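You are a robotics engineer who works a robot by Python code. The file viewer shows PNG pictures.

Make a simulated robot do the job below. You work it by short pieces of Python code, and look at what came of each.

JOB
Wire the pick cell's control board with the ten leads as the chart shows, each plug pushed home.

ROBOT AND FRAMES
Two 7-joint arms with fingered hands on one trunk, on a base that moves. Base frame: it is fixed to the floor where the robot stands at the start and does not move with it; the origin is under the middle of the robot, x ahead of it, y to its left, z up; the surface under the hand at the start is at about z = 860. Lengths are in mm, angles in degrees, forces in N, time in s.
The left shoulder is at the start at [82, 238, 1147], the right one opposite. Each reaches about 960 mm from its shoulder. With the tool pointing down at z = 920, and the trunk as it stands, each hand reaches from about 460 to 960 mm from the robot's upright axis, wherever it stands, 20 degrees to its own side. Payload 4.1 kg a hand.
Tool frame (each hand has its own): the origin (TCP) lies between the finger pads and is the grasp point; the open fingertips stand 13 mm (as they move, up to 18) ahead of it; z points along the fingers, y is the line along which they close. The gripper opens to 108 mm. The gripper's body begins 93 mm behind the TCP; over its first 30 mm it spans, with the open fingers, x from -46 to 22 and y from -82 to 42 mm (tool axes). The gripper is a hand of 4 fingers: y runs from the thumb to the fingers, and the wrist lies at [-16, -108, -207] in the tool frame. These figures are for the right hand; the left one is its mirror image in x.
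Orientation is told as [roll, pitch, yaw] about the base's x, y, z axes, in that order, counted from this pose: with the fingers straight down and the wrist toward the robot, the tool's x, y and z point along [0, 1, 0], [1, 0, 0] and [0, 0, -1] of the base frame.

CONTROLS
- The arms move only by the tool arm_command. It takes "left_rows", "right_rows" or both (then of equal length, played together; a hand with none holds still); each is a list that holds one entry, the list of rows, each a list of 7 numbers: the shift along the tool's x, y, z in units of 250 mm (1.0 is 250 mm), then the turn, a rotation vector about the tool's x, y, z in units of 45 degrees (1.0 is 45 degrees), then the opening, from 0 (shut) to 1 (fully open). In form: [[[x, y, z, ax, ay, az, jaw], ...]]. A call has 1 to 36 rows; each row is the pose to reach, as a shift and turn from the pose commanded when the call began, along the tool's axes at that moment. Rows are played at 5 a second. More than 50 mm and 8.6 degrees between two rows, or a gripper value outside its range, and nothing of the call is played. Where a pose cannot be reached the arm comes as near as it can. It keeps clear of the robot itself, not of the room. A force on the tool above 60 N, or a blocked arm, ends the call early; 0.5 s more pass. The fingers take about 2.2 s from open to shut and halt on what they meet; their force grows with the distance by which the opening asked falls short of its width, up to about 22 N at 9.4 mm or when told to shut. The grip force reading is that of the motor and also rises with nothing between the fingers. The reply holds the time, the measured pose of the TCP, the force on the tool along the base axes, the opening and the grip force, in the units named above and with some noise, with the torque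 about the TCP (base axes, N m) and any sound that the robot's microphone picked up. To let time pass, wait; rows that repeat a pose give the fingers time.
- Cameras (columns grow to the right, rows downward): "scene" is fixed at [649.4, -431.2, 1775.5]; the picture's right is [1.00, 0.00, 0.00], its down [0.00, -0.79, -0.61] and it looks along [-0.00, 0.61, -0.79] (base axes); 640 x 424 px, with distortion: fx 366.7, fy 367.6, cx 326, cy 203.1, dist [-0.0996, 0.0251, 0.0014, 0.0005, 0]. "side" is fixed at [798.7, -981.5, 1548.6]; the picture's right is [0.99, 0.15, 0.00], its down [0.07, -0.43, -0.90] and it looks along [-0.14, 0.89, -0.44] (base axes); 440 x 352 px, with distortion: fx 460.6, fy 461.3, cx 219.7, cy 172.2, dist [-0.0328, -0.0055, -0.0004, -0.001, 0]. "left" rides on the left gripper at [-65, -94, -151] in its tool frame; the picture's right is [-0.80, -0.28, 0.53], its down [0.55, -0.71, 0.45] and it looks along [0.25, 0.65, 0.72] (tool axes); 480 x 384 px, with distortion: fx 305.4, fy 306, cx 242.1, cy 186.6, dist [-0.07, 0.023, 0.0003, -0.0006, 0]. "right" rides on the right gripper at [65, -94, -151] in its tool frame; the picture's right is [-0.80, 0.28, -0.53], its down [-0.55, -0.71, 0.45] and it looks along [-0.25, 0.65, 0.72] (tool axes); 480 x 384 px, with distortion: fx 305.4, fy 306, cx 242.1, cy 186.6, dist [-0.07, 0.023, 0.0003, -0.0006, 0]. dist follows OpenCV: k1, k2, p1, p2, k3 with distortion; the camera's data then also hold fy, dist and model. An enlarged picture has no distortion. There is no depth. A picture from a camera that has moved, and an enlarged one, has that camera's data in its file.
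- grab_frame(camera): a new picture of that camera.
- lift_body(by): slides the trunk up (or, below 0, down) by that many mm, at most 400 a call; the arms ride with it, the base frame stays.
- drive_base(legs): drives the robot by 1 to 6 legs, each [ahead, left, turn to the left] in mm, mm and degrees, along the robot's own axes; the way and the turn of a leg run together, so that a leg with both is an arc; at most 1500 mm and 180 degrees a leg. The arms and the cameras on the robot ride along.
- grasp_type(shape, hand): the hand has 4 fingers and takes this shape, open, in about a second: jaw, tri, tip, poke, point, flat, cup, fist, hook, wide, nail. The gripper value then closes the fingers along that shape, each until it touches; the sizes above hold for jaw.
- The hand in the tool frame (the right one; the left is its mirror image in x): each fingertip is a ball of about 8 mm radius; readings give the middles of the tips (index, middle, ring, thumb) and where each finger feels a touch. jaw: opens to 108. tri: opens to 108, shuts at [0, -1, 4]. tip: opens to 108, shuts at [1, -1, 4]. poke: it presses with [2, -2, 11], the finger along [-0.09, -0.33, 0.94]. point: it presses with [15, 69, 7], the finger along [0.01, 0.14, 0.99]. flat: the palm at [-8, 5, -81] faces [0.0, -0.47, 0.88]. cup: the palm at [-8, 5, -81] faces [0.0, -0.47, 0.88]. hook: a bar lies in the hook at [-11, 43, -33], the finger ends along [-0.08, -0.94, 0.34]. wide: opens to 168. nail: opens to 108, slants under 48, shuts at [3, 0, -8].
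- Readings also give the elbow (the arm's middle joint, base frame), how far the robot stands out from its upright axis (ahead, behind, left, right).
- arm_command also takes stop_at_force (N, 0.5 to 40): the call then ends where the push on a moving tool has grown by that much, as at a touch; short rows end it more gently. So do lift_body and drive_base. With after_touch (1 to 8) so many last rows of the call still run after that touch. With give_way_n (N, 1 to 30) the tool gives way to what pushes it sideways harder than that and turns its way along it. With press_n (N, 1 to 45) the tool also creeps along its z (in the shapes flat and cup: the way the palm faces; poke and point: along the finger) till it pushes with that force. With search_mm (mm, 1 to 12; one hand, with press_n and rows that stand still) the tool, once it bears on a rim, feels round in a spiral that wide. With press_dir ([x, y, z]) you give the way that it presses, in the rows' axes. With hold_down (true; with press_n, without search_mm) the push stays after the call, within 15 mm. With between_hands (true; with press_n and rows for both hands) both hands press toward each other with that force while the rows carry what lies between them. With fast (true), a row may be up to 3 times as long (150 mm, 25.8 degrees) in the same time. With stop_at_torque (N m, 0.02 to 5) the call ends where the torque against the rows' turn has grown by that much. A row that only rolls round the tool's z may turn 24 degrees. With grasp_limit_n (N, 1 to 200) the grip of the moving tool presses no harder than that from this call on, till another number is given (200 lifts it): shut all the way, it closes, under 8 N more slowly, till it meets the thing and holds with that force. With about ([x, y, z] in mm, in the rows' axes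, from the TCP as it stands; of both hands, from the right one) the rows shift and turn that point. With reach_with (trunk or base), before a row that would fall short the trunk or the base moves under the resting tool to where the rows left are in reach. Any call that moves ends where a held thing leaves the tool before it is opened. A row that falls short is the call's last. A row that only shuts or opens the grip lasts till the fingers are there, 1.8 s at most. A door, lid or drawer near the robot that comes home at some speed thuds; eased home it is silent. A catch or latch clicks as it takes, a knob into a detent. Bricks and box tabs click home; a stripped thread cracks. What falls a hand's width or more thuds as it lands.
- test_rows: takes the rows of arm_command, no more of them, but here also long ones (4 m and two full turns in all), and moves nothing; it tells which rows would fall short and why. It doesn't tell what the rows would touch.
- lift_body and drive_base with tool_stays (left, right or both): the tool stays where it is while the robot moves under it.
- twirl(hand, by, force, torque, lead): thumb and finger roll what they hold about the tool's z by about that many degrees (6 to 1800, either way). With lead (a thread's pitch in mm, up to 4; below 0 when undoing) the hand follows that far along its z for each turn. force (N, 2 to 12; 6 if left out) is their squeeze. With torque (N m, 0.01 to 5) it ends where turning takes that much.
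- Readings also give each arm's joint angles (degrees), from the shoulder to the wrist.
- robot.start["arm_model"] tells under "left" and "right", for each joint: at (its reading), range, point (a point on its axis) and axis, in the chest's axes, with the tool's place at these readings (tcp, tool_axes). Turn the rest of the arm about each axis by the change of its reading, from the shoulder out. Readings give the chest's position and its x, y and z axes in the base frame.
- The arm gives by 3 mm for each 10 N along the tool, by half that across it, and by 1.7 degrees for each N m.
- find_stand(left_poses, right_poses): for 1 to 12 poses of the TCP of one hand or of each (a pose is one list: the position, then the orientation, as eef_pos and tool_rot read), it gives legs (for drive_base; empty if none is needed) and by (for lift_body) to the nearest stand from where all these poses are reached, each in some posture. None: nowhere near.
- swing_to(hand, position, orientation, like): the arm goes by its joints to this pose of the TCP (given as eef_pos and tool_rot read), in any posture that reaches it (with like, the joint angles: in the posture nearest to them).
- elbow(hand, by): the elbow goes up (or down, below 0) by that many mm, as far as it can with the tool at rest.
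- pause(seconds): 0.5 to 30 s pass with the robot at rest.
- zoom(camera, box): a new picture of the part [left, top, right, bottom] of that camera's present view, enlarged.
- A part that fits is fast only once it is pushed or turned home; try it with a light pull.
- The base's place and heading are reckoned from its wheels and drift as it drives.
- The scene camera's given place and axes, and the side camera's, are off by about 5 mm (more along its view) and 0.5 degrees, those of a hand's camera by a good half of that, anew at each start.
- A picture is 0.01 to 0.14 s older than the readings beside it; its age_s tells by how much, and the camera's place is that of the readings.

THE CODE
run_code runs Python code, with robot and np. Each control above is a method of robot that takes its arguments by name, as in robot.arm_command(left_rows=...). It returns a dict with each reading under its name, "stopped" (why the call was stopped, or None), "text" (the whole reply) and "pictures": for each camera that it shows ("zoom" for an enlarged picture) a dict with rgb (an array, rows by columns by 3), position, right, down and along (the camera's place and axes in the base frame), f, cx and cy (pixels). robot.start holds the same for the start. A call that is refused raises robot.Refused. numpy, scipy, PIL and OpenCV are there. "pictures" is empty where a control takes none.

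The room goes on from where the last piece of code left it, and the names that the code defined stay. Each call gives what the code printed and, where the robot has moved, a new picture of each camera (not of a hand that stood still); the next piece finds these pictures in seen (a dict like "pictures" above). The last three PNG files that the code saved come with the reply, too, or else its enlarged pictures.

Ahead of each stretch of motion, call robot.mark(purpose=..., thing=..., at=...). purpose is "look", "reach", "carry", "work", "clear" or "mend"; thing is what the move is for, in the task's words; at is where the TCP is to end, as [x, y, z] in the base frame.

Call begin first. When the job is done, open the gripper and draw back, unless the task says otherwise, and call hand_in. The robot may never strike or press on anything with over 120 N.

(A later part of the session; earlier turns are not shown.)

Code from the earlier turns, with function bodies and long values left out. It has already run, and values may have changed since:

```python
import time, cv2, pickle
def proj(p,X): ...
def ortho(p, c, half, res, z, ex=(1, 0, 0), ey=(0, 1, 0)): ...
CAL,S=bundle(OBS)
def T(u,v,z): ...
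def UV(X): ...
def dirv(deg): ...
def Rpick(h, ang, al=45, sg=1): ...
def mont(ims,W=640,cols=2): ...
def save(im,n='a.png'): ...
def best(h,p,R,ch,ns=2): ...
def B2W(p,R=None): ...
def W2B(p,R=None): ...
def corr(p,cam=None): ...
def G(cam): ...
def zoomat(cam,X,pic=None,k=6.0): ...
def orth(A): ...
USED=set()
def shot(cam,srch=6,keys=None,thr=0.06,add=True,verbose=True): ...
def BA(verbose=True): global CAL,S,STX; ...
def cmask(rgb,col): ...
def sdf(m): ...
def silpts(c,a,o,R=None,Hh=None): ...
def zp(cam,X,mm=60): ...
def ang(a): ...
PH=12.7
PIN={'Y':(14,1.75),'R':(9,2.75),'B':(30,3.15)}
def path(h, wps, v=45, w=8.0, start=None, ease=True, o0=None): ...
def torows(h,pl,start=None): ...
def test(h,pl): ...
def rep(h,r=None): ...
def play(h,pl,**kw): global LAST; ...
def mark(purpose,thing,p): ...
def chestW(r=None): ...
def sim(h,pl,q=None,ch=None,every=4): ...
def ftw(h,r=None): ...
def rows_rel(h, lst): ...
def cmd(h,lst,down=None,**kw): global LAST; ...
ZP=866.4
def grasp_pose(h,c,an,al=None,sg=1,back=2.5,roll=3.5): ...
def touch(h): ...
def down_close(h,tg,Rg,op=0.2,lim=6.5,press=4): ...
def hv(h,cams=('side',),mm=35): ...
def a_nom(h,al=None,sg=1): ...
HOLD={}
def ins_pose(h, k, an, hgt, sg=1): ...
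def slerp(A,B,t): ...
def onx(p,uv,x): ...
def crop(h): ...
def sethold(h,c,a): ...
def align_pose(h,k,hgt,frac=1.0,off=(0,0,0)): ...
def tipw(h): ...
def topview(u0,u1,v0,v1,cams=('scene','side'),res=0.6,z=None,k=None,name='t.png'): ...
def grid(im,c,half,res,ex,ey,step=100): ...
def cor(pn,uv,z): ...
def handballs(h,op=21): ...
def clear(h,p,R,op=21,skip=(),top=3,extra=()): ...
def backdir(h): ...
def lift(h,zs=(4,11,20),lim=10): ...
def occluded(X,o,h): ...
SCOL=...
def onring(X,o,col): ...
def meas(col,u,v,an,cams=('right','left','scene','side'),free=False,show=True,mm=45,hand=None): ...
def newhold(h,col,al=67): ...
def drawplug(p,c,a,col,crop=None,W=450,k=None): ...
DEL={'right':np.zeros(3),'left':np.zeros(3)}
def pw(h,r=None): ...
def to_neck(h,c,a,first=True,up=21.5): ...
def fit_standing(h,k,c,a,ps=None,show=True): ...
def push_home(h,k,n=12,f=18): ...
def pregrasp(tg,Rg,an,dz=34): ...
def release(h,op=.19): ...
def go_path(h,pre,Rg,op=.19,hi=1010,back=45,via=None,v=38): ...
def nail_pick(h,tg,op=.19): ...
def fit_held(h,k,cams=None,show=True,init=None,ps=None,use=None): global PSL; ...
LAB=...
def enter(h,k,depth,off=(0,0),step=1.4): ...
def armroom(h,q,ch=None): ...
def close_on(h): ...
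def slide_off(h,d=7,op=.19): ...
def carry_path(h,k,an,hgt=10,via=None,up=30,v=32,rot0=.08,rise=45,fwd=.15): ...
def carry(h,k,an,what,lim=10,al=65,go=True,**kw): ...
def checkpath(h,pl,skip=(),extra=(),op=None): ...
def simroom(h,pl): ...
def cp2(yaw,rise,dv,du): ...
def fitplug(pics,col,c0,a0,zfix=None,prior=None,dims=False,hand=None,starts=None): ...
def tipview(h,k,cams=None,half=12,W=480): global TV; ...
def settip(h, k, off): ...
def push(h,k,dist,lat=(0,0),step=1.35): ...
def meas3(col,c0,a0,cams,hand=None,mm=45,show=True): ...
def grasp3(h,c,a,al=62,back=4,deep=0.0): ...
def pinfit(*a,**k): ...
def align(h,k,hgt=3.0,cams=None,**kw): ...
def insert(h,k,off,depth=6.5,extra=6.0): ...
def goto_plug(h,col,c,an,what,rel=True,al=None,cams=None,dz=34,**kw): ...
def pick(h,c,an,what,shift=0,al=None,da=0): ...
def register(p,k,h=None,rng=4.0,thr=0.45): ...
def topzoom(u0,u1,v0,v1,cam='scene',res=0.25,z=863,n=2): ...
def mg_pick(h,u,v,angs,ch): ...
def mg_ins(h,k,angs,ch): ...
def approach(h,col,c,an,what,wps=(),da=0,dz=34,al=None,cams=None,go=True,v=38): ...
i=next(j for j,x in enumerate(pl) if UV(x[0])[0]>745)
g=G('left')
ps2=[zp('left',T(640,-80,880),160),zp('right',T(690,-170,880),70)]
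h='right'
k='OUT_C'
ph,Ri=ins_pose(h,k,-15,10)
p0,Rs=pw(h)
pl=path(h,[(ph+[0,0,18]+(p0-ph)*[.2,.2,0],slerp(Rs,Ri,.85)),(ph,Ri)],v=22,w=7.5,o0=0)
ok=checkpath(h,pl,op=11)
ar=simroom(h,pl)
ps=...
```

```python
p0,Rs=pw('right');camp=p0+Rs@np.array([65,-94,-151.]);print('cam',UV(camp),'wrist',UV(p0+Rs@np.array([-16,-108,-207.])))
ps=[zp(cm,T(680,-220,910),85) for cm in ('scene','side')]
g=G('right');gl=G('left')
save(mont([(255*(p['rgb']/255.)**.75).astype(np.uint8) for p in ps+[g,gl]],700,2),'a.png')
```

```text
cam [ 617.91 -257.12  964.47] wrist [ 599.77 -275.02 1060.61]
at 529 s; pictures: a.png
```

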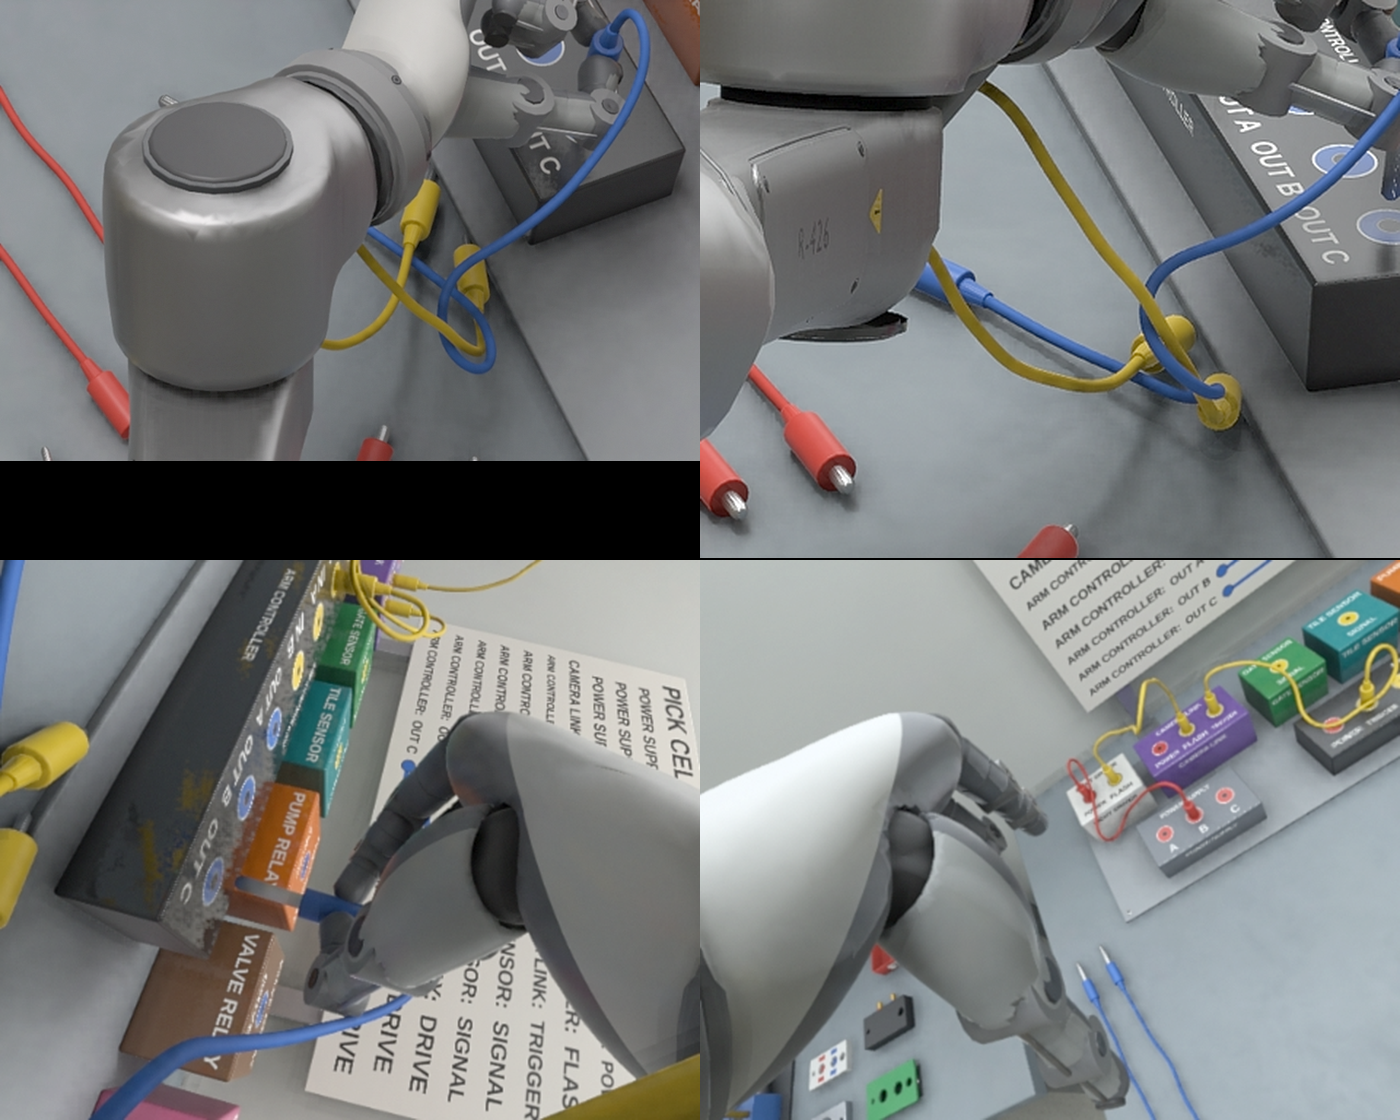

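```python
def plugview(h,k,cams=None,half=40,W=640,up=36):
    ims=[];global TV;TV={}
    for cm in cams or (h,'side'):
        p=zp(cm,S[k]+[0,0,up],half*1.15)
        if p is None: continue
        if cm==h: p['position']=p['position']+DEL[h]
        w=S[k]-p['position'];w[2]=0;w/=np.linalg.norm(w);e1=np.cross(w,[0,0,1.]);e2=np.array([0,0,1.])
        cc=S[k]+e2*up;im=ortho(p,cc,half,2*half/W,cc[2],e1,e2);im=(255*(im/255.)**.7).astype(np.uint8)
        for i in range(0,W+1,int(W/half*2.5)): im[i%W,::10]=255;im[::10,i%W]=255
        im[::3,W//2]=(255,0,255)
        ims.append(im);TV[cm]=(e1,e2);print(cm,'right=',UV(e1),'px/mm',W/2/half)
    save(np.hstack(ims),'m.png')
plugview('right','OUT_C')
```

```text
right right= [ 0.28 -0.96  0.  ] px/mm 8.0
side right= [ 0.92 -0.38  0.  ] px/mm 8.0
at 532 s; pictures: m.png
```

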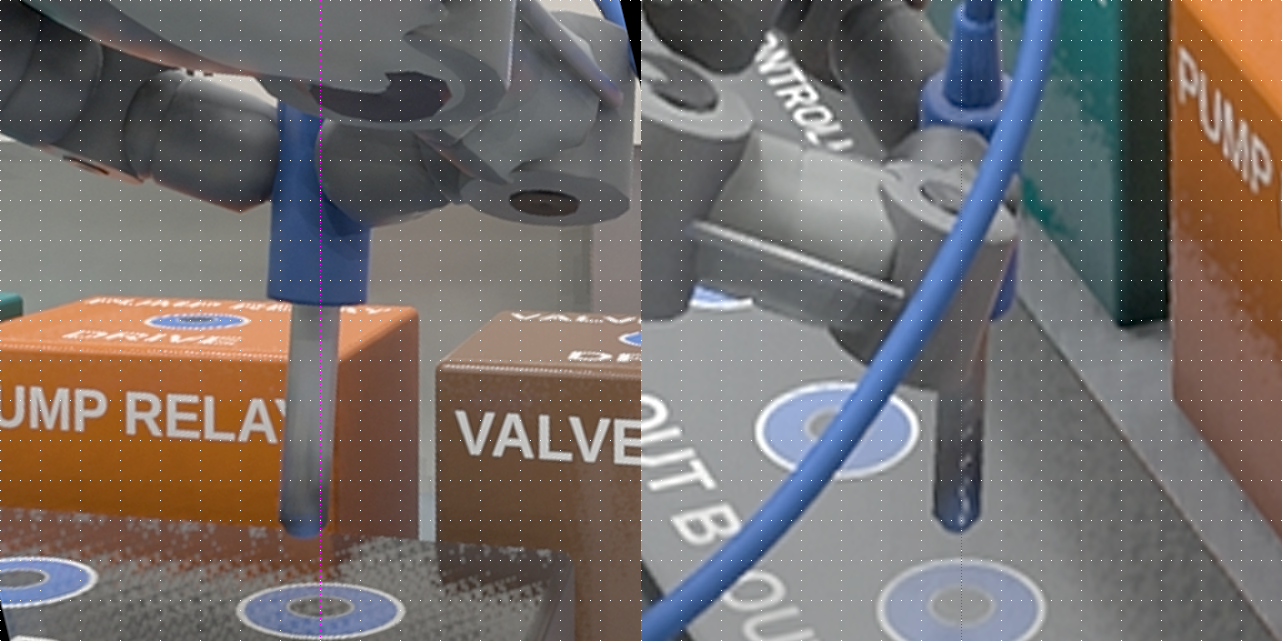

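```python
def setline(h,k,rd,hgt):
    # rd: {cam:(tip offset to the right in mm, tilt of the tip to the right in deg)}
    A=np.array([TV[cm][0][:2] for cm in rd]);o=np.linalg.lstsq(A,np.array([v[0] for v in rd.values()]),rcond=None)[0]
    t=np.linalg.lstsq(A,np.tan(np.radians([v[1] for v in rd.values()])),rcond=None)[0]
    a=np.r_[t,-1];a/=np.linalg.norm(a);tip=S[k]+np.r_[o,hgt];c=tip-a*(PH+PIN[SCOL[k]][0]);sethold(h,c,a)
    print('tip',UV(tip-S[k]),'tilt',np.degrees(UV(a)[:2]),'held',HOLD[h]['c'],HOLD[h]['a'])
def align2(h,k,hgt=3.0):
    pa,Ra=align_pose(h,k,hgt);r=play(h,path(h,[(pa+[0,0,3],Ra),(pa,Ra)],v=5,w=3.5));touch(h)
    p=zp(h,S[k]+[0,0,15],40);q,d,f=register(p,k,None);print('reg',None if d is None else UV(d),f)
    if d is not None: DEL[h]=d
    print('tip expected',UV(tipw(h)-S[k]));plugview(h,k,up=32)
setline('right','OUT_C',{'right':(-2.1,-3.4),'side':(-0.6,-1.9)},8.9)
align2('right','OUT_C')
```

```text
tip [0.28 2.27 8.9 ] tilt [-0.68  3.34] held [ 5.42 -1.93 -3.07] [ 0.9  -0.03  0.43]
right t=535.2 uvz=[ 797.44 -207.53  953.58] F=[ 0.2 -0.6 -0.4] open=6.4 ff=10.6 q=[59, 51, -87, 99, -24, -36, 35] stop=None | right_touch: [[2.2, 6.3, -5.7], -, -, [1.3, -5.4, -4.9]] ; right joints allow a turn about the tool's z of: [180.0, -240.0]
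tips [3.0, 10.4, -6.8] [2.4, -11.1, -8.7] touch [[2.2, 6.3, -5.7], None, None, [1.3, -5.4, -4.9]]
reg [-0.32  0.55 -0.52] 0.07022384411238328
tip expected [-2.86  1.35  1.29]
right right= [ 0.27 -0.96  0.  ] px/mm 8.0
side right= [ 0.92 -0.38  0.  ] px/mm 8.0
at 537 s; pictures: scene, right, side, m.png
```

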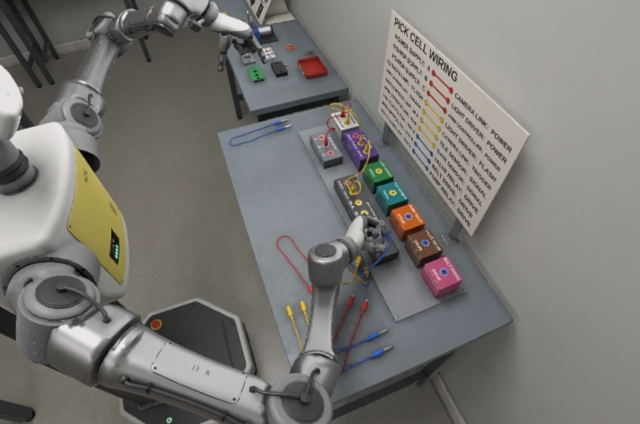

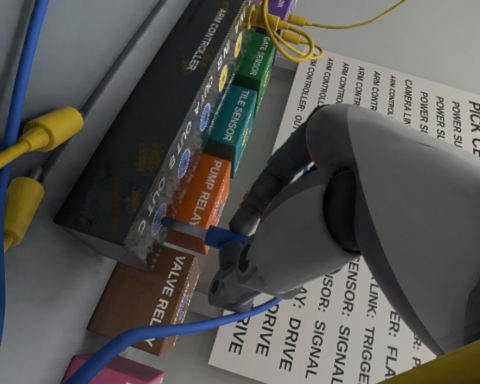

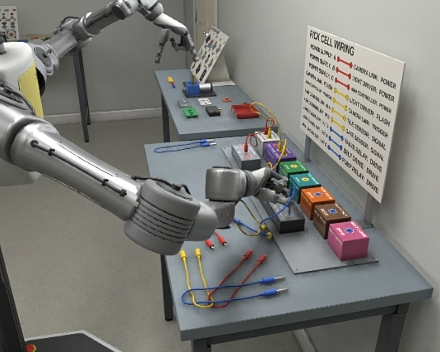

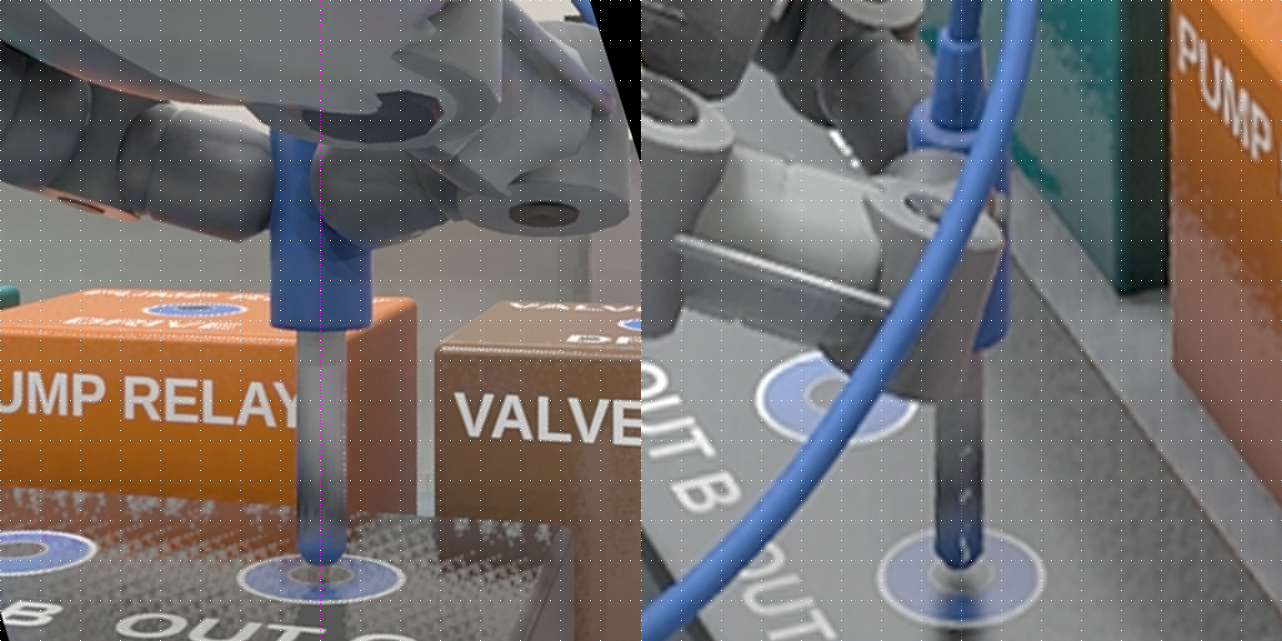

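```python
def enter(h,k,off,depth=10,step=1.6):
    settip(h,k,off);e=S[k]-tipw(h);dz=e[2]-depth;n=int(np.ceil(-dz/step));mark('work','plug into '+LAB[k],pw(h)[0]+[e[0],e[1],dz])
    pre=[((e[0],e[1],0),0.0)] if np.hypot(e[0],e[1])>0.9 else []
    r=cmd(h,pre+[((e[0],e[1],dz*i/n),0.0) for i in range(1,n+1)]);touch(h);print('tip expected',UV(tipw(h)-S[k]))
    plugview(h,k,up=28);return r
r=enter('right','OUT_C',(-0.2,-0.1,1.6),depth=11)
```

```text
right t=539.7 uvz=[ 801.13 -208.54  941.19] F=[ 0.6 -0.6  2.3] open=6.4 ff=10.0 q=[57, 50, -86, 97, -25, -35, 36] stop=None | right_touch: [[2.0, 6.4, -5.7], -, -, [1.1, -5.2, -5.2]] ; right joints allow a turn about the tool's z of: [180.0, -240.0]
tips [3.0, 10.4, -6.8] [2.4, -11.1, -8.7] touch [[2.0, 6.4, -5.7], None, None, [1.1, -5.2, -5.2]]
tip expected [  1.31  -1.41 -11.31]
right right= [ 0.28 -0.96  0.  ] px/mm 8.0
side right= [ 0.92 -0.38  0.  ] px/mm 8.0
at 541 s; pictures: scene, right, side, m.png
```

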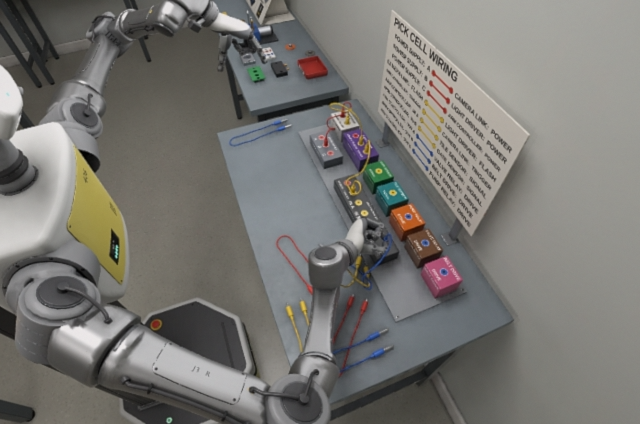

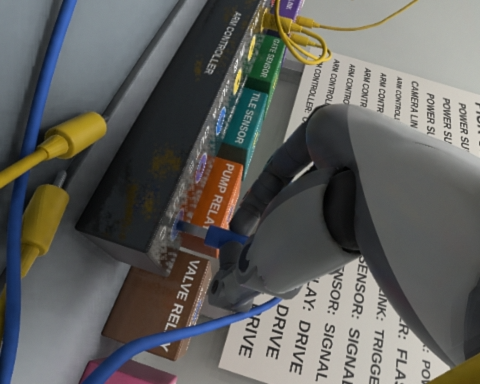

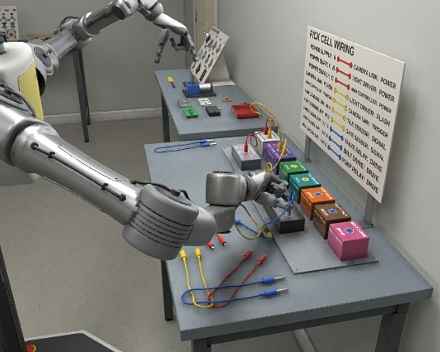

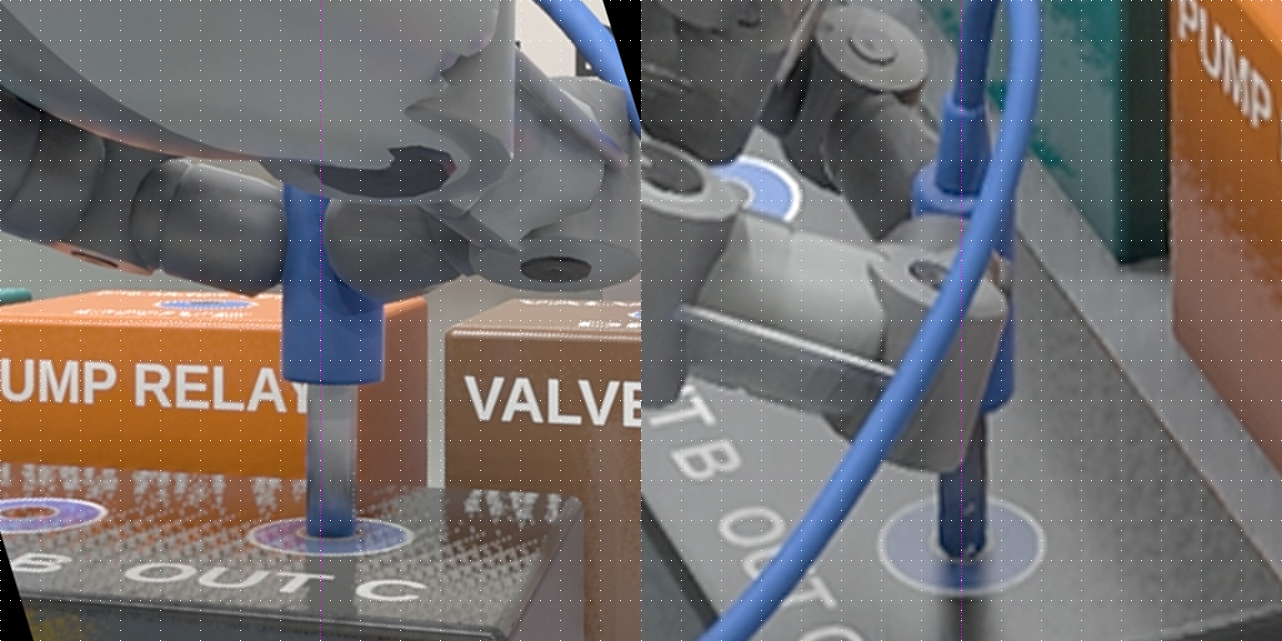

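```python
ok=push('right','OUT_C',19+6,step=1.7);print(ok)
if ok: USED.add('OUT_C')
```

```text
room [(9.2, 'AC', 'th0'), (44.4, 'table', 'cam0'), (51.1, 'plate', 'th0')]
right t=545.3 uvz=[ 799.77 -207.06  921.59] F=[-2.6 -2.  11.4] open=4.6 ff=22.2 q=[54, 48, -85, 94, -28, -34, 37] stop=None | right_touch: [[1.3, 6.1, -5.1], -, -, [0.3, -5.5, -4.4]] ; right joints allow a turn about the tool's z of: [180.0, -240.0] ; heard: snap
tips [3.4, 9.6, -7.7] [2.4, -11.1, -8.7] touch [[1.3, 6.1, -5.1], None, None, [0.3, -5.5, -4.4]]
right right= [ 0.28 -0.96  0.  ] up= [0.12 0.03 0.99] px/mm 12.5
side right= [ 0.92 -0.38  0.  ] up= [0.19 0.47 0.86] px/mm 12.5
True
at 546 s; pictures: scene, right, side, m.png
```

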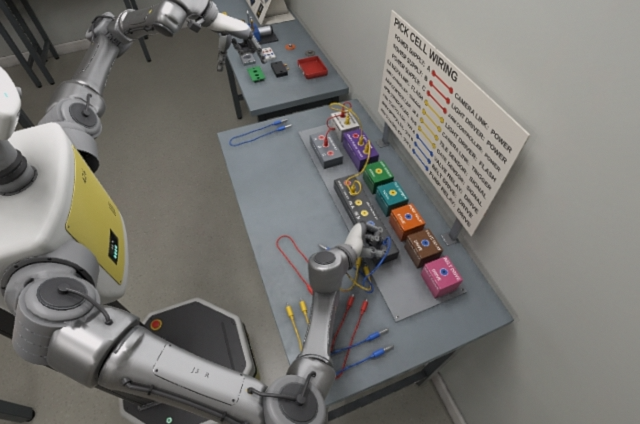

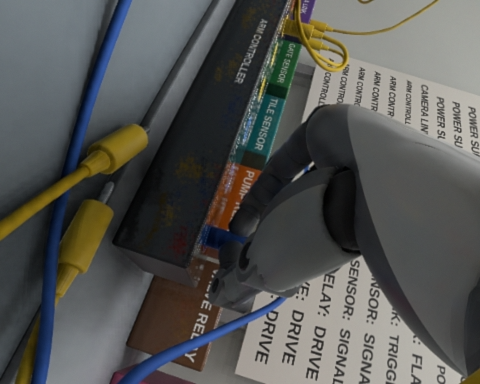

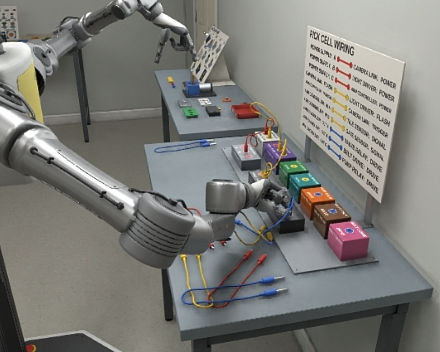

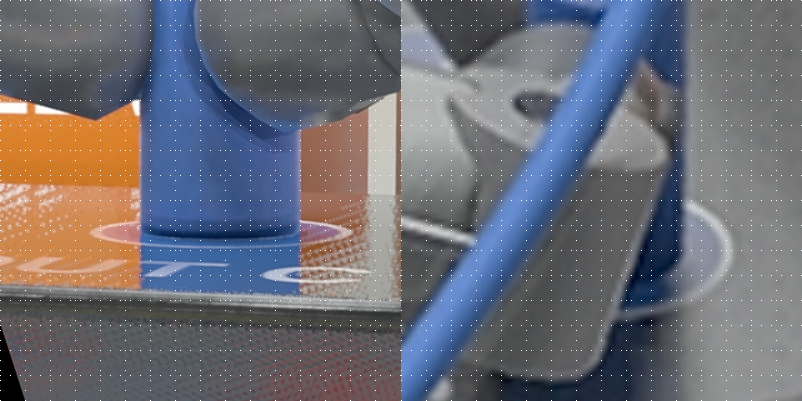

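```python
h='right';release(h);p0,Rs=pw(h)
pl=path(h,[(p0+backdir(h)*40+[0,0,16],Rs,.19),(p0+backdir(h)*70+T(0,25,45),Rs,.19)],v=22,w=8,o0=.19)
if checkpath(h,pl[1:]):
    r=play(h,pl)
    ps=[zp(cm,T(640,-190,920),150) for cm in ('scene','side')]
    save(mont([(255*(p['rgb']/255.)**.8).astype(np.uint8) for p in ps if p is not None],700,2),'a.png')
```

```text
right t=548.6 uvz=[ 800.04 -206.63  921.19] F=[ 0.2 -0.1  0. ] open=21.4 ff=0.0 q=[55, 49, -86, 94, -28, -34, 38] stop=None | right joints allow a turn about the tool's z of: [180.0, -240.0]
rows 5 least room [((20.3, 'AC', 'th0'), 0), ((32.4, 'AC', 'idx0'), 1)] | every row is in reach
right t=550.6 uvz=[ 731.5  -165.51  967.  ] F=[ 0.6  0.3 -0.4] open=21.4 ff=0.1 q=[59, 50, -90, 112, -21, -50, 31] stop=None | right joints allow a turn about the tool's z of: [170.0, -250.0]
at 552 s; pictures: scene, right, side, a.png
```

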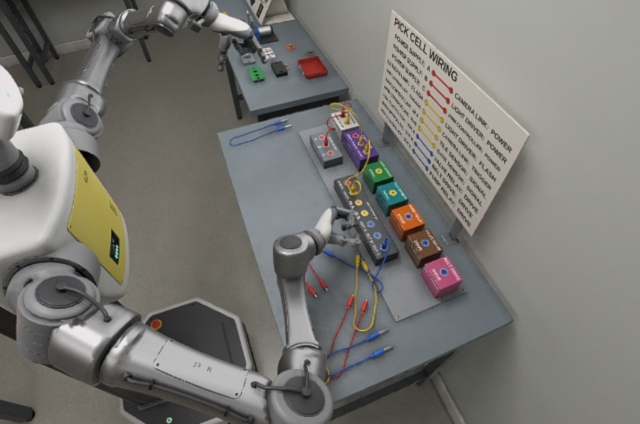

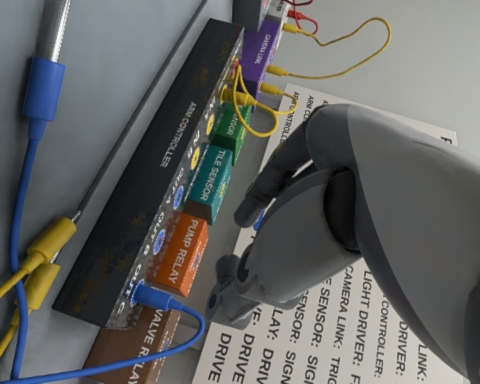

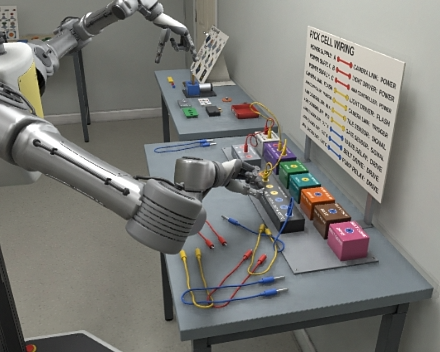

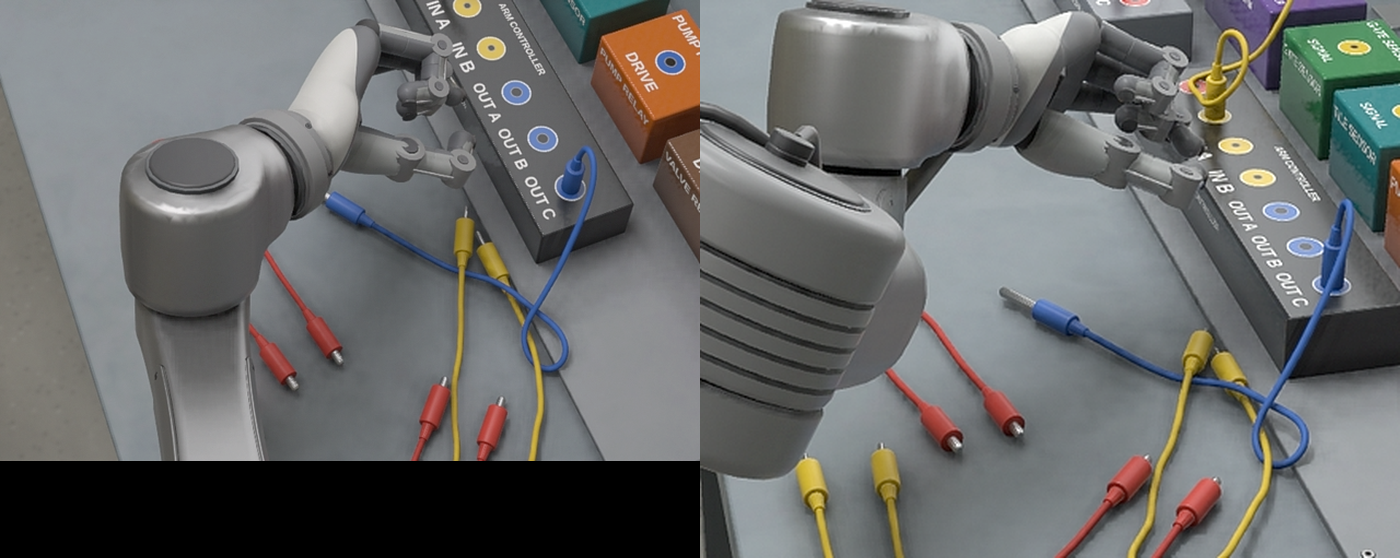

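```python
im=topzoom(560,830,-480,-80,res=0.33,n=2)
ps=[zp(cm,T(705,-240,870),65) for cm in ('scene','side')]
save(im,'t.png');save(mont([(255*(p['rgb']/255.)**.8).astype(np.uint8) for p in ps],700,2),'a.png')
```

```text
at 557 s; pictures: t.png, a.png
```

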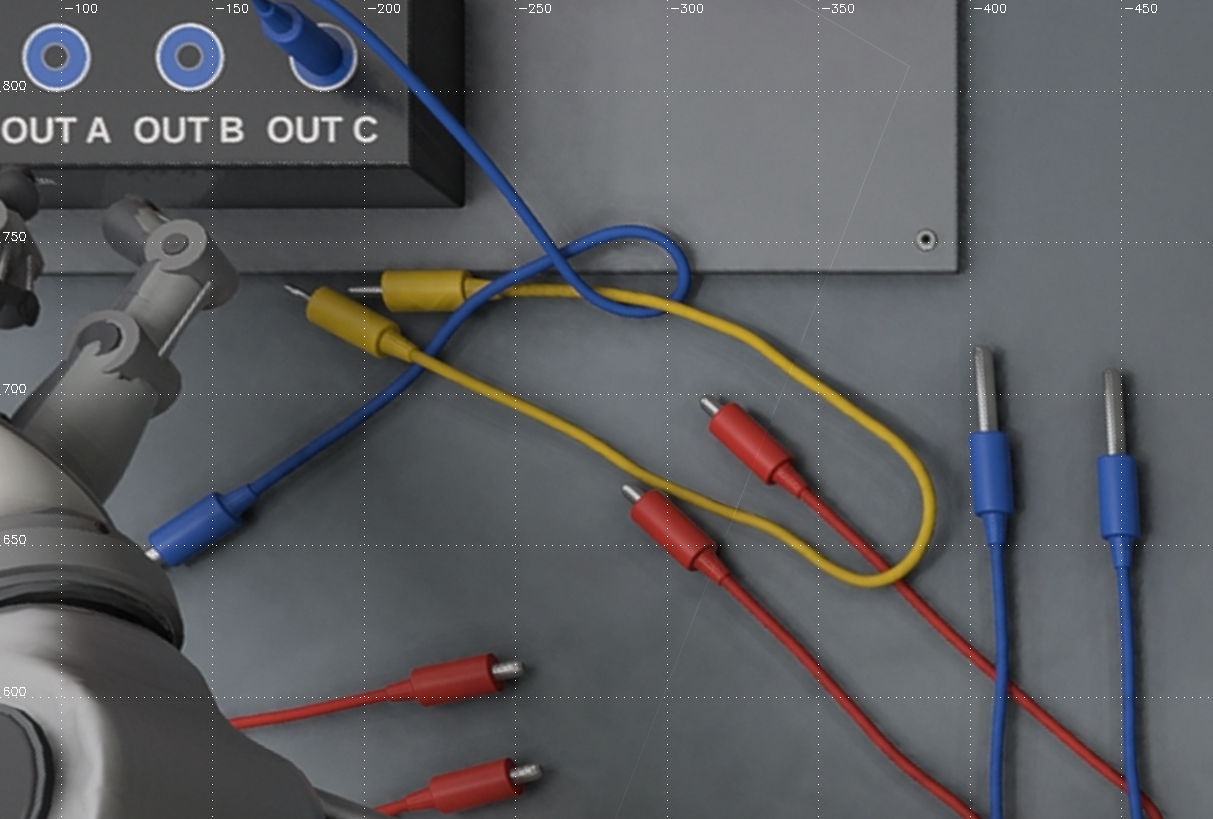

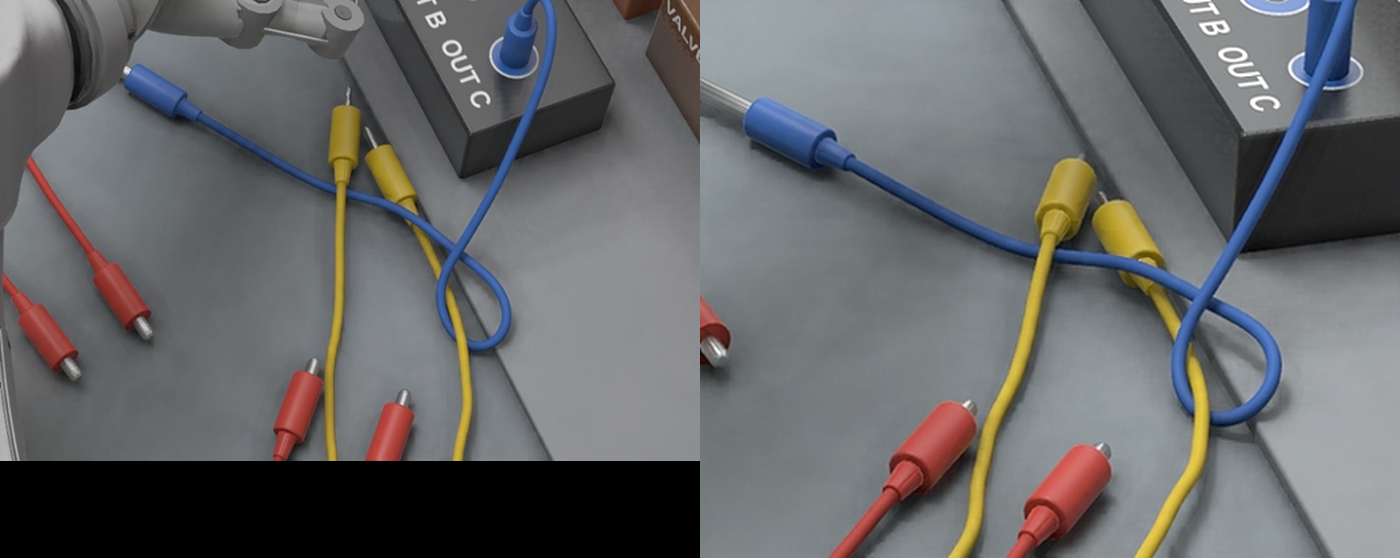

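```python
def cordz(col,pts,cams=('scene','side'),mm=75,zr=(861,890)):
    X0=T(*np.mean(pts,0),868);ps=[zp(cm,X0,mm) for cm in cams]
    ds=[cv2.distanceTransform(cmask(p['rgb'],col).astype(np.uint8),cv2.DIST_L2,5) for p in ps]
    ds=[cv2.GaussianBlur(d,(0,0),1.2) for d in ds];out=[]
    for u,v in pts:
        g=np.array([T(u+a,v+b,z) for a in np.arange(-14,14.1,.5) for b in np.arange(-14,14.1,.5) for z in np.arange(zr[0],zr[1],.5) if abs(a+b*0)<=14 and abs(b)<.1]) 
        sc=np.ones(len(g))
        for p,d in zip(ps,ds):
            uv=proj(p,g);ok=(uv[:,0]>0)&(uv[:,1]>0)&(uv[:,0]<d.shape[1]-1)&(uv[:,1]<d.shape[0]-1)
            from scipy.ndimage import map_coordinates
            sc*=np.where(ok,map_coordinates(d,[uv[:,1],uv[:,0]],order=1,mode='nearest'),0)
        m=sc>sc.max()*.85;out.append(UV(g[m].mean(0)));print((u,v),np.round(out[-1],1),'z range',g[m][:,2].min(),g[m][:,2].max(),round(sc.max(),1))
    return out,ps
o,ps=cordz('Y',[(722,-320),(712,-335),(702,-350),(694,-360),(686,-370),(678,-378),(645,-345),(660,-320),(685,-270)])
save(mont([(255*(p['rgb']/255.)**.8).astype(np.uint8) for p in ps],700,2),'a.png')
for al in (90,75,62):
    print(al,[(a,round(best('right',T(692,-365,863),Rpick('right',a,al),chestW())[0])) for a in (20,35,50,65)])
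for u,v in[(700,260),(650,175),(690,150),(640,70)]: print(u,v,[(a,mg_pick('right',u,v,(a,),chestW())[0]) for a in(30,45,60,75,90)])
```

```text
(722, -320) [ 721.3 -320.   869.1] z range 865.0 872.5 18.3
(712, -335) [ 713.  -335.   869.7] z range 868.0 871.5 16.5
(702, -350) [ 702.1 -350.   870.6] z range 869.0 872.5 17.4
(694, -360) [ 695.1 -360.   871.4] z range 870.0 873.0 16.7
(686, -370) [ 688.1 -370.   872.7] z range 871.0 874.5 17.3
(678, -378) [ 682.1 -378.   873.3] z range 872.0 875.0 16.9
(645, -345) [ 649.4 -345.   863.6] z range 861.5 865.5 18.5
(660, -320) [ 661.2 -320.   863.8] z range 861.0 867.5 17.1
(685, -270) [ 687.3 -270.   864.4] z range 862.0 867.5 16.0
90 [(20, 17), (35, 22), (50, 29), (65, 33)]
75 [(20, 13), (35, 24), (50, 32), (65, 32)]
62 [(20, 22), (35, 32), (50, 32), (65, 33)]
700 260 [(30, -1), (45, -1), (60, 3), (75, 8), (90, 13)]
650 175 [(30, 3), (45, 9), (60, 15), (75, 22), (90, 27)]
690 150 [(30, 6), (45, 12), (60, 19), (75, 24), (90, 29)]
640 70 [(30, 9), (45, 16), (60, 25), (75, 34), (90, 40)]
at 560 s; pictures: a.png
```

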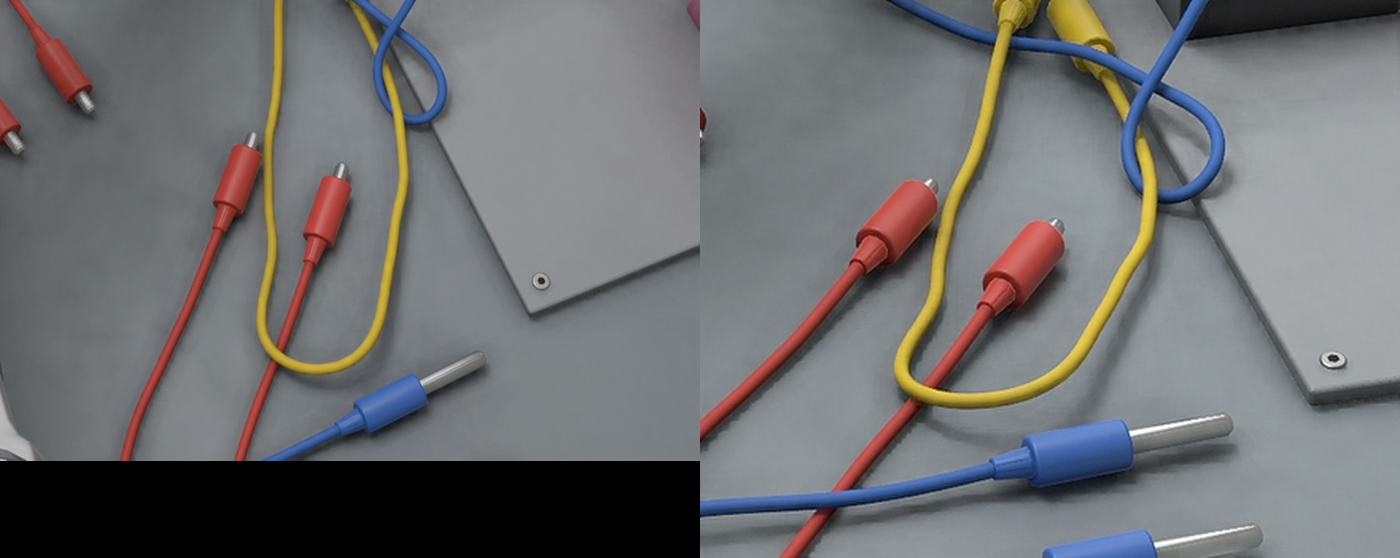

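```python
h='right';Rg=Rpick(h,55,72);XC=T(695.1,-360,871.4);PB=np.array([2.6,-.3,-7.6]);tg=XC-Rg@PB;p0,Rs=pw(h)
pre=tg+[0,0,30]-dirv(55)*12
pl=path(h,[(T(690,-250,1000),slerp(Rs,Rg,.45),.19),(pre+T(0,10,45),slerp(Rs,Rg,.95),.19),(pre,Rg,.19)],v=36,w=8)
ok=checkpath(h,pl);ar=simroom(h,pl);print(clear(h,tg,Rg,extra=[(T(683,-327,ZP),45),(T(655,-302,ZP),45),(T(674,-407,ZP),2)],top=4))
if ok and ar>15:
    mark('mend','yellow lead caught in the blue one',pre);r=play(h,pl)
    p=zp(h,XC,45);im=p['rgb'].copy()
    for X in [T(713,-335,869.7),T(702.1,-350,870.6),XC,T(688.1,-370,872.7)]:
        x,y=proj(p,X);cv2.circle(im,(int(x),int(y)),3,(255,0,255),-1)
    save(im,'m.png')
```

```text
rows 19 least room [((35.9, 'table', 'th1'), 18), ((45.4, 'table', 'th1'), 17)] | every row is in reach
arm room ((142, 'table'), 18, 28, 0) least margin 17 end q [ 28  53 -45 116  19 -77 100]
[(3.4, 'plug0', 'th0'), (5.9, 'table', 'th1'), (7.5, 'plug2', 'ring1'), (16.0, 'plate', 'idx1')]
right t=566.6 uvz=[ 687.58 -369.27  892.  ] F=[-0.1  0.4  0.4] open=21.4 ff=0.0 q=[27, 54, -45, 117, 19, -77, 100] stop=None | right joints allow a turn about the tool's z of: [80.0, -80.0]
at 567 s; pictures: scene, right, side, m.png
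```

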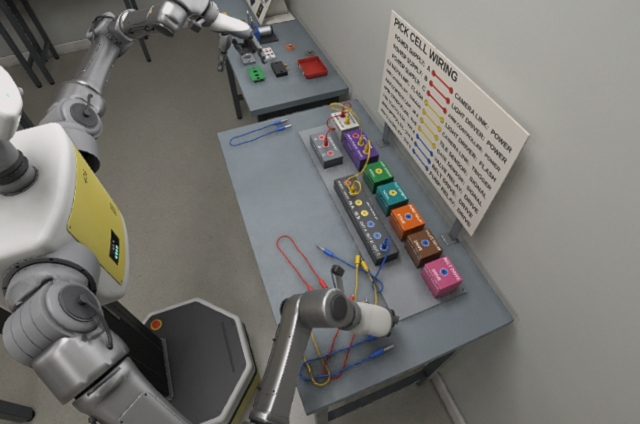

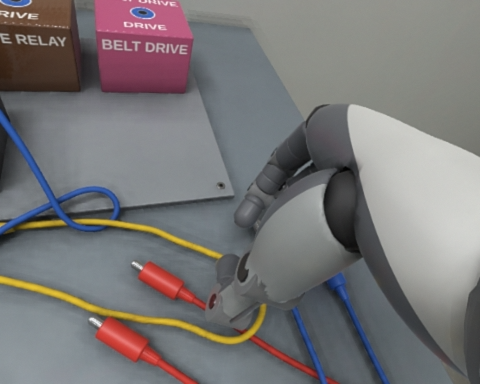

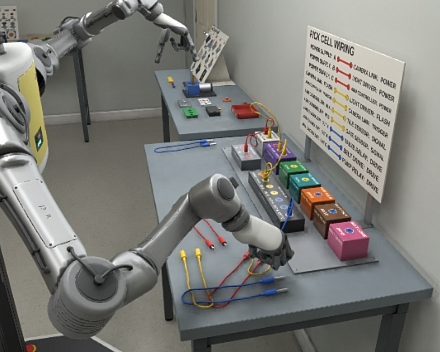

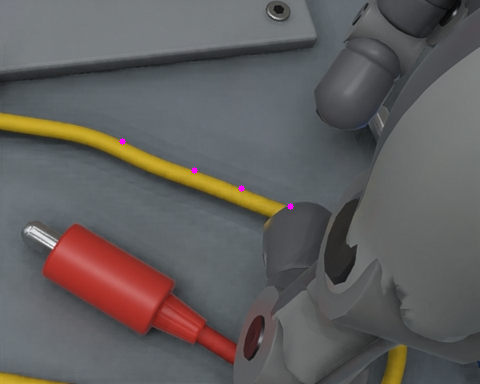

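```python
tg2=tg+[0,0,-0.8]-dirv(55)*2+Rg[:,1]*0.5
mark('mend','yellow lead caught in the blue one',tg2)
r=play(h,path(h,[(tg2+[0,0,10],Rg,.19),(tg2,Rg,.19)],v=10,w=5));touch(h);print('err',UV(tg2-pw(h)[0]))
r=cmd(h,[((0,0,0),0.0)],grasp_limit_n=10);touch(h)
hv(h,mm=30)
```

```text
right t=569.2 uvz=[ 694.28 -362.41  863.  ] F=[-0.7 -0.1  0.9] open=21.3 ff=0.0 q=[26, 51, -47, 113, 15, -75, 100] stop=None | right_touch: [-, -, -, [1.0, -32.3, -5.1]] ; right joints allow a turn about the tool's z of: [90.0, -360.0]
tips [2.1, 18.7, -7.7] [0.2, -19.8, -9.1] touch [None, None, None, [1.0, -32.3, -5.1]]
err [ 0.26  0.21 -0.43]
right t=570.6 uvz=[ 694.28 -362.41  863.  ] F=[0.  0.4 0.2] open=0.1 ff=8.9 q=[26, 51, -47, 113, 15, -75, 100] stop=None | left_mean force: [-0.18, 0.15, 0.19] ; right_mean force: [0.05, -0.23, 0.25] ; right joints allow a turn about the tool's z of: [90.0, -360.0]
tips [2.9, 8.3, -5.6] [2.3, -8.1, -8.7] touch None
at 572 s; pictures: scene, right, side, h.png
```

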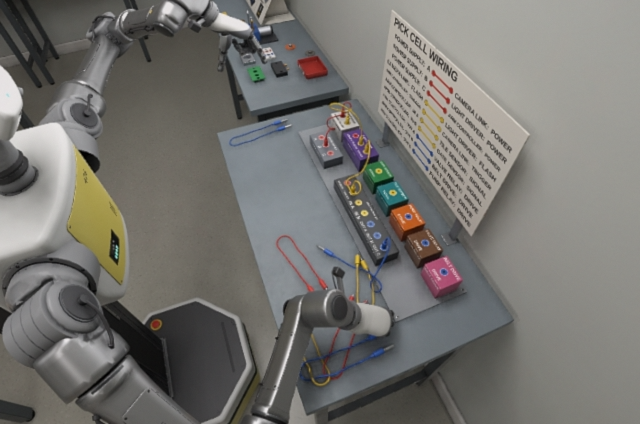

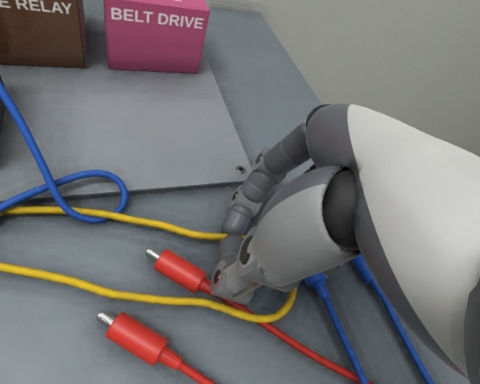

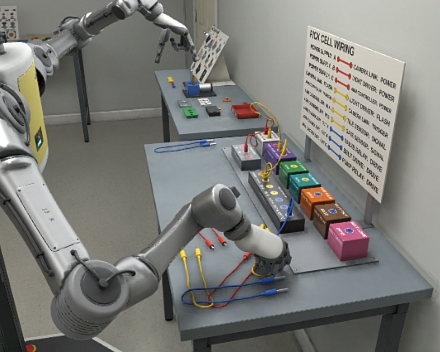

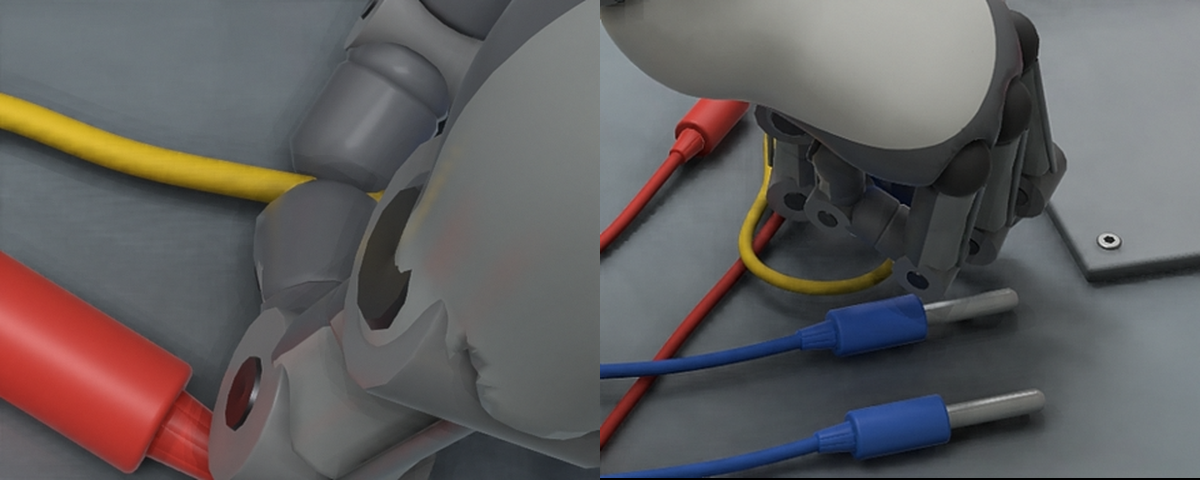

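```python
p0,Rs=pw(h);mark('mend','yellow lead caught in the blue one',p0+T(0,-8,22))
r=play(h,path(h,[(p0+T(0,-8,22),Rs,0.)],v=8,w=5,o0=0));touch(h);hv(h,mm=35)
```

```text
right t=573.4 uvz=[ 693.39 -370.32  885.7 ] F=[ 0.1  0.7 -1.1] open=0.1 ff=10.1 q=[28, 53, -46, 115, 18, -76, 100] stop=None | right joints allow a turn about the tool's z of: [80.0, -360.0]
tips [6.9, 7.3, -5.5] [2.6, -7.0, -8.5] touch None
at 575 s; pictures: scene, right, side, h.png
```

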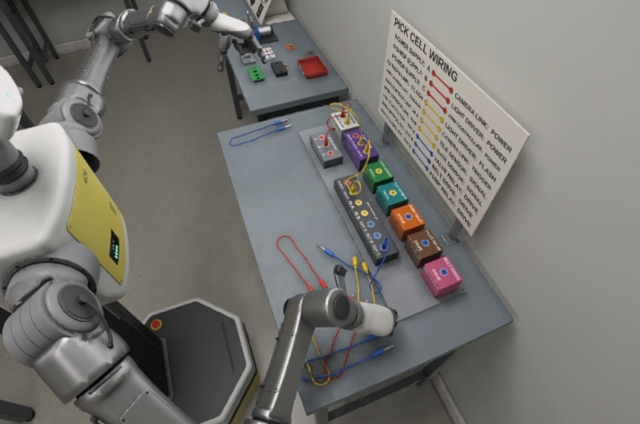

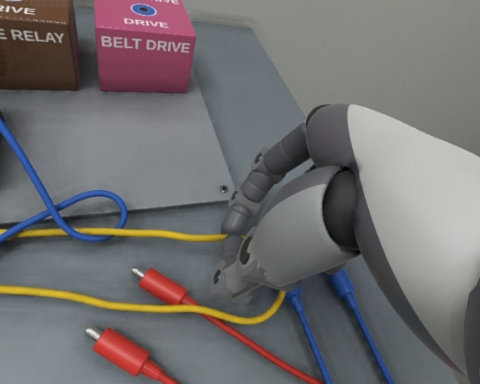

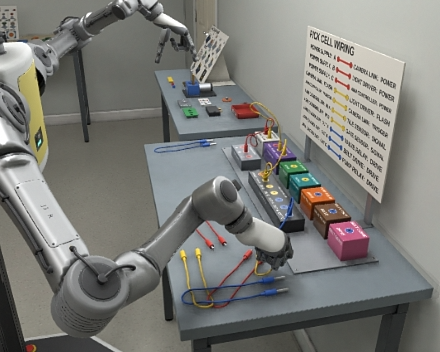

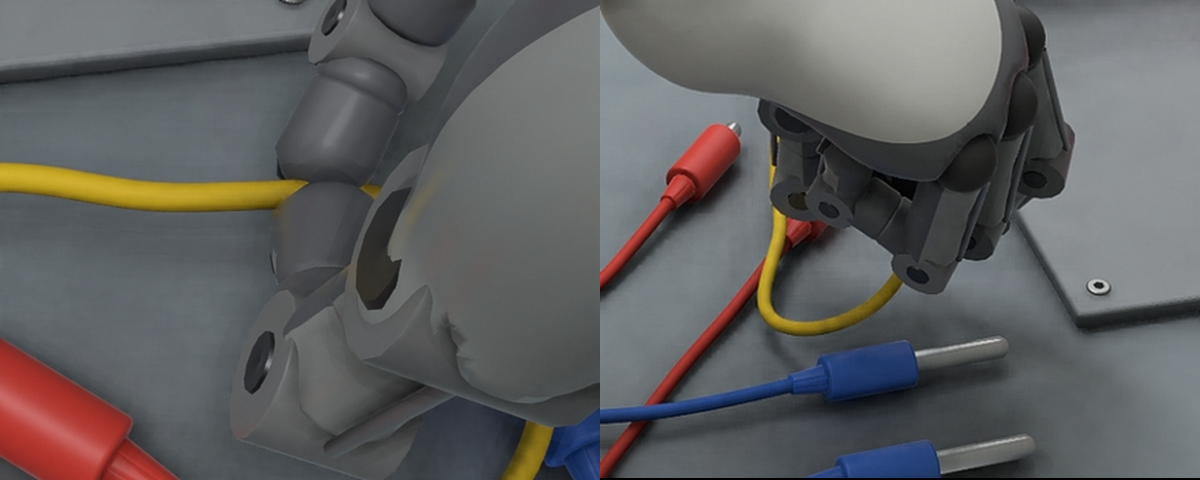

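```python
p0,Rs=pw(h);mark('mend','yellow lead caught in the blue one',T(665,-490,985))
pl=path(h,[(T(682,-435,925),Rs,0.),(T(665,-490,985),Rs,0.)],v=18,w=5,o0=0)
if checkpath(h,pl,op=4):
    r=play(h,pl,grasp_limit_n=8);touch(h)
    ps=[zp(cm,T(700,-340,900),150) for cm in ('scene','side')]
    save(mont([(255*(p['rgb']/255.)**.8).astype(np.uint8) for p in ps if p is not None],700,2),'a.png')
```

```text
rows 11 least room [((31.6, 'table', 'th1'), 0), ((39.2, 'table', 'th1'), 1)] | every row is in reach
right t=577.9 uvz=[ 664.83 -492.26  984.6 ] F=[ 0.5 -0.4 -0.4] open=0.1 ff=8.2 q=[22, 74, -32, 122, 36, -69, 95] stop=None | right joints allow a turn about the tool's z of: [90.0, -50.0]
tips [3.6, 4.9, -7.3] [2.0, -5.9, -7.9] touch None
at 579 s; pictures: scene, right, side, a.png
```

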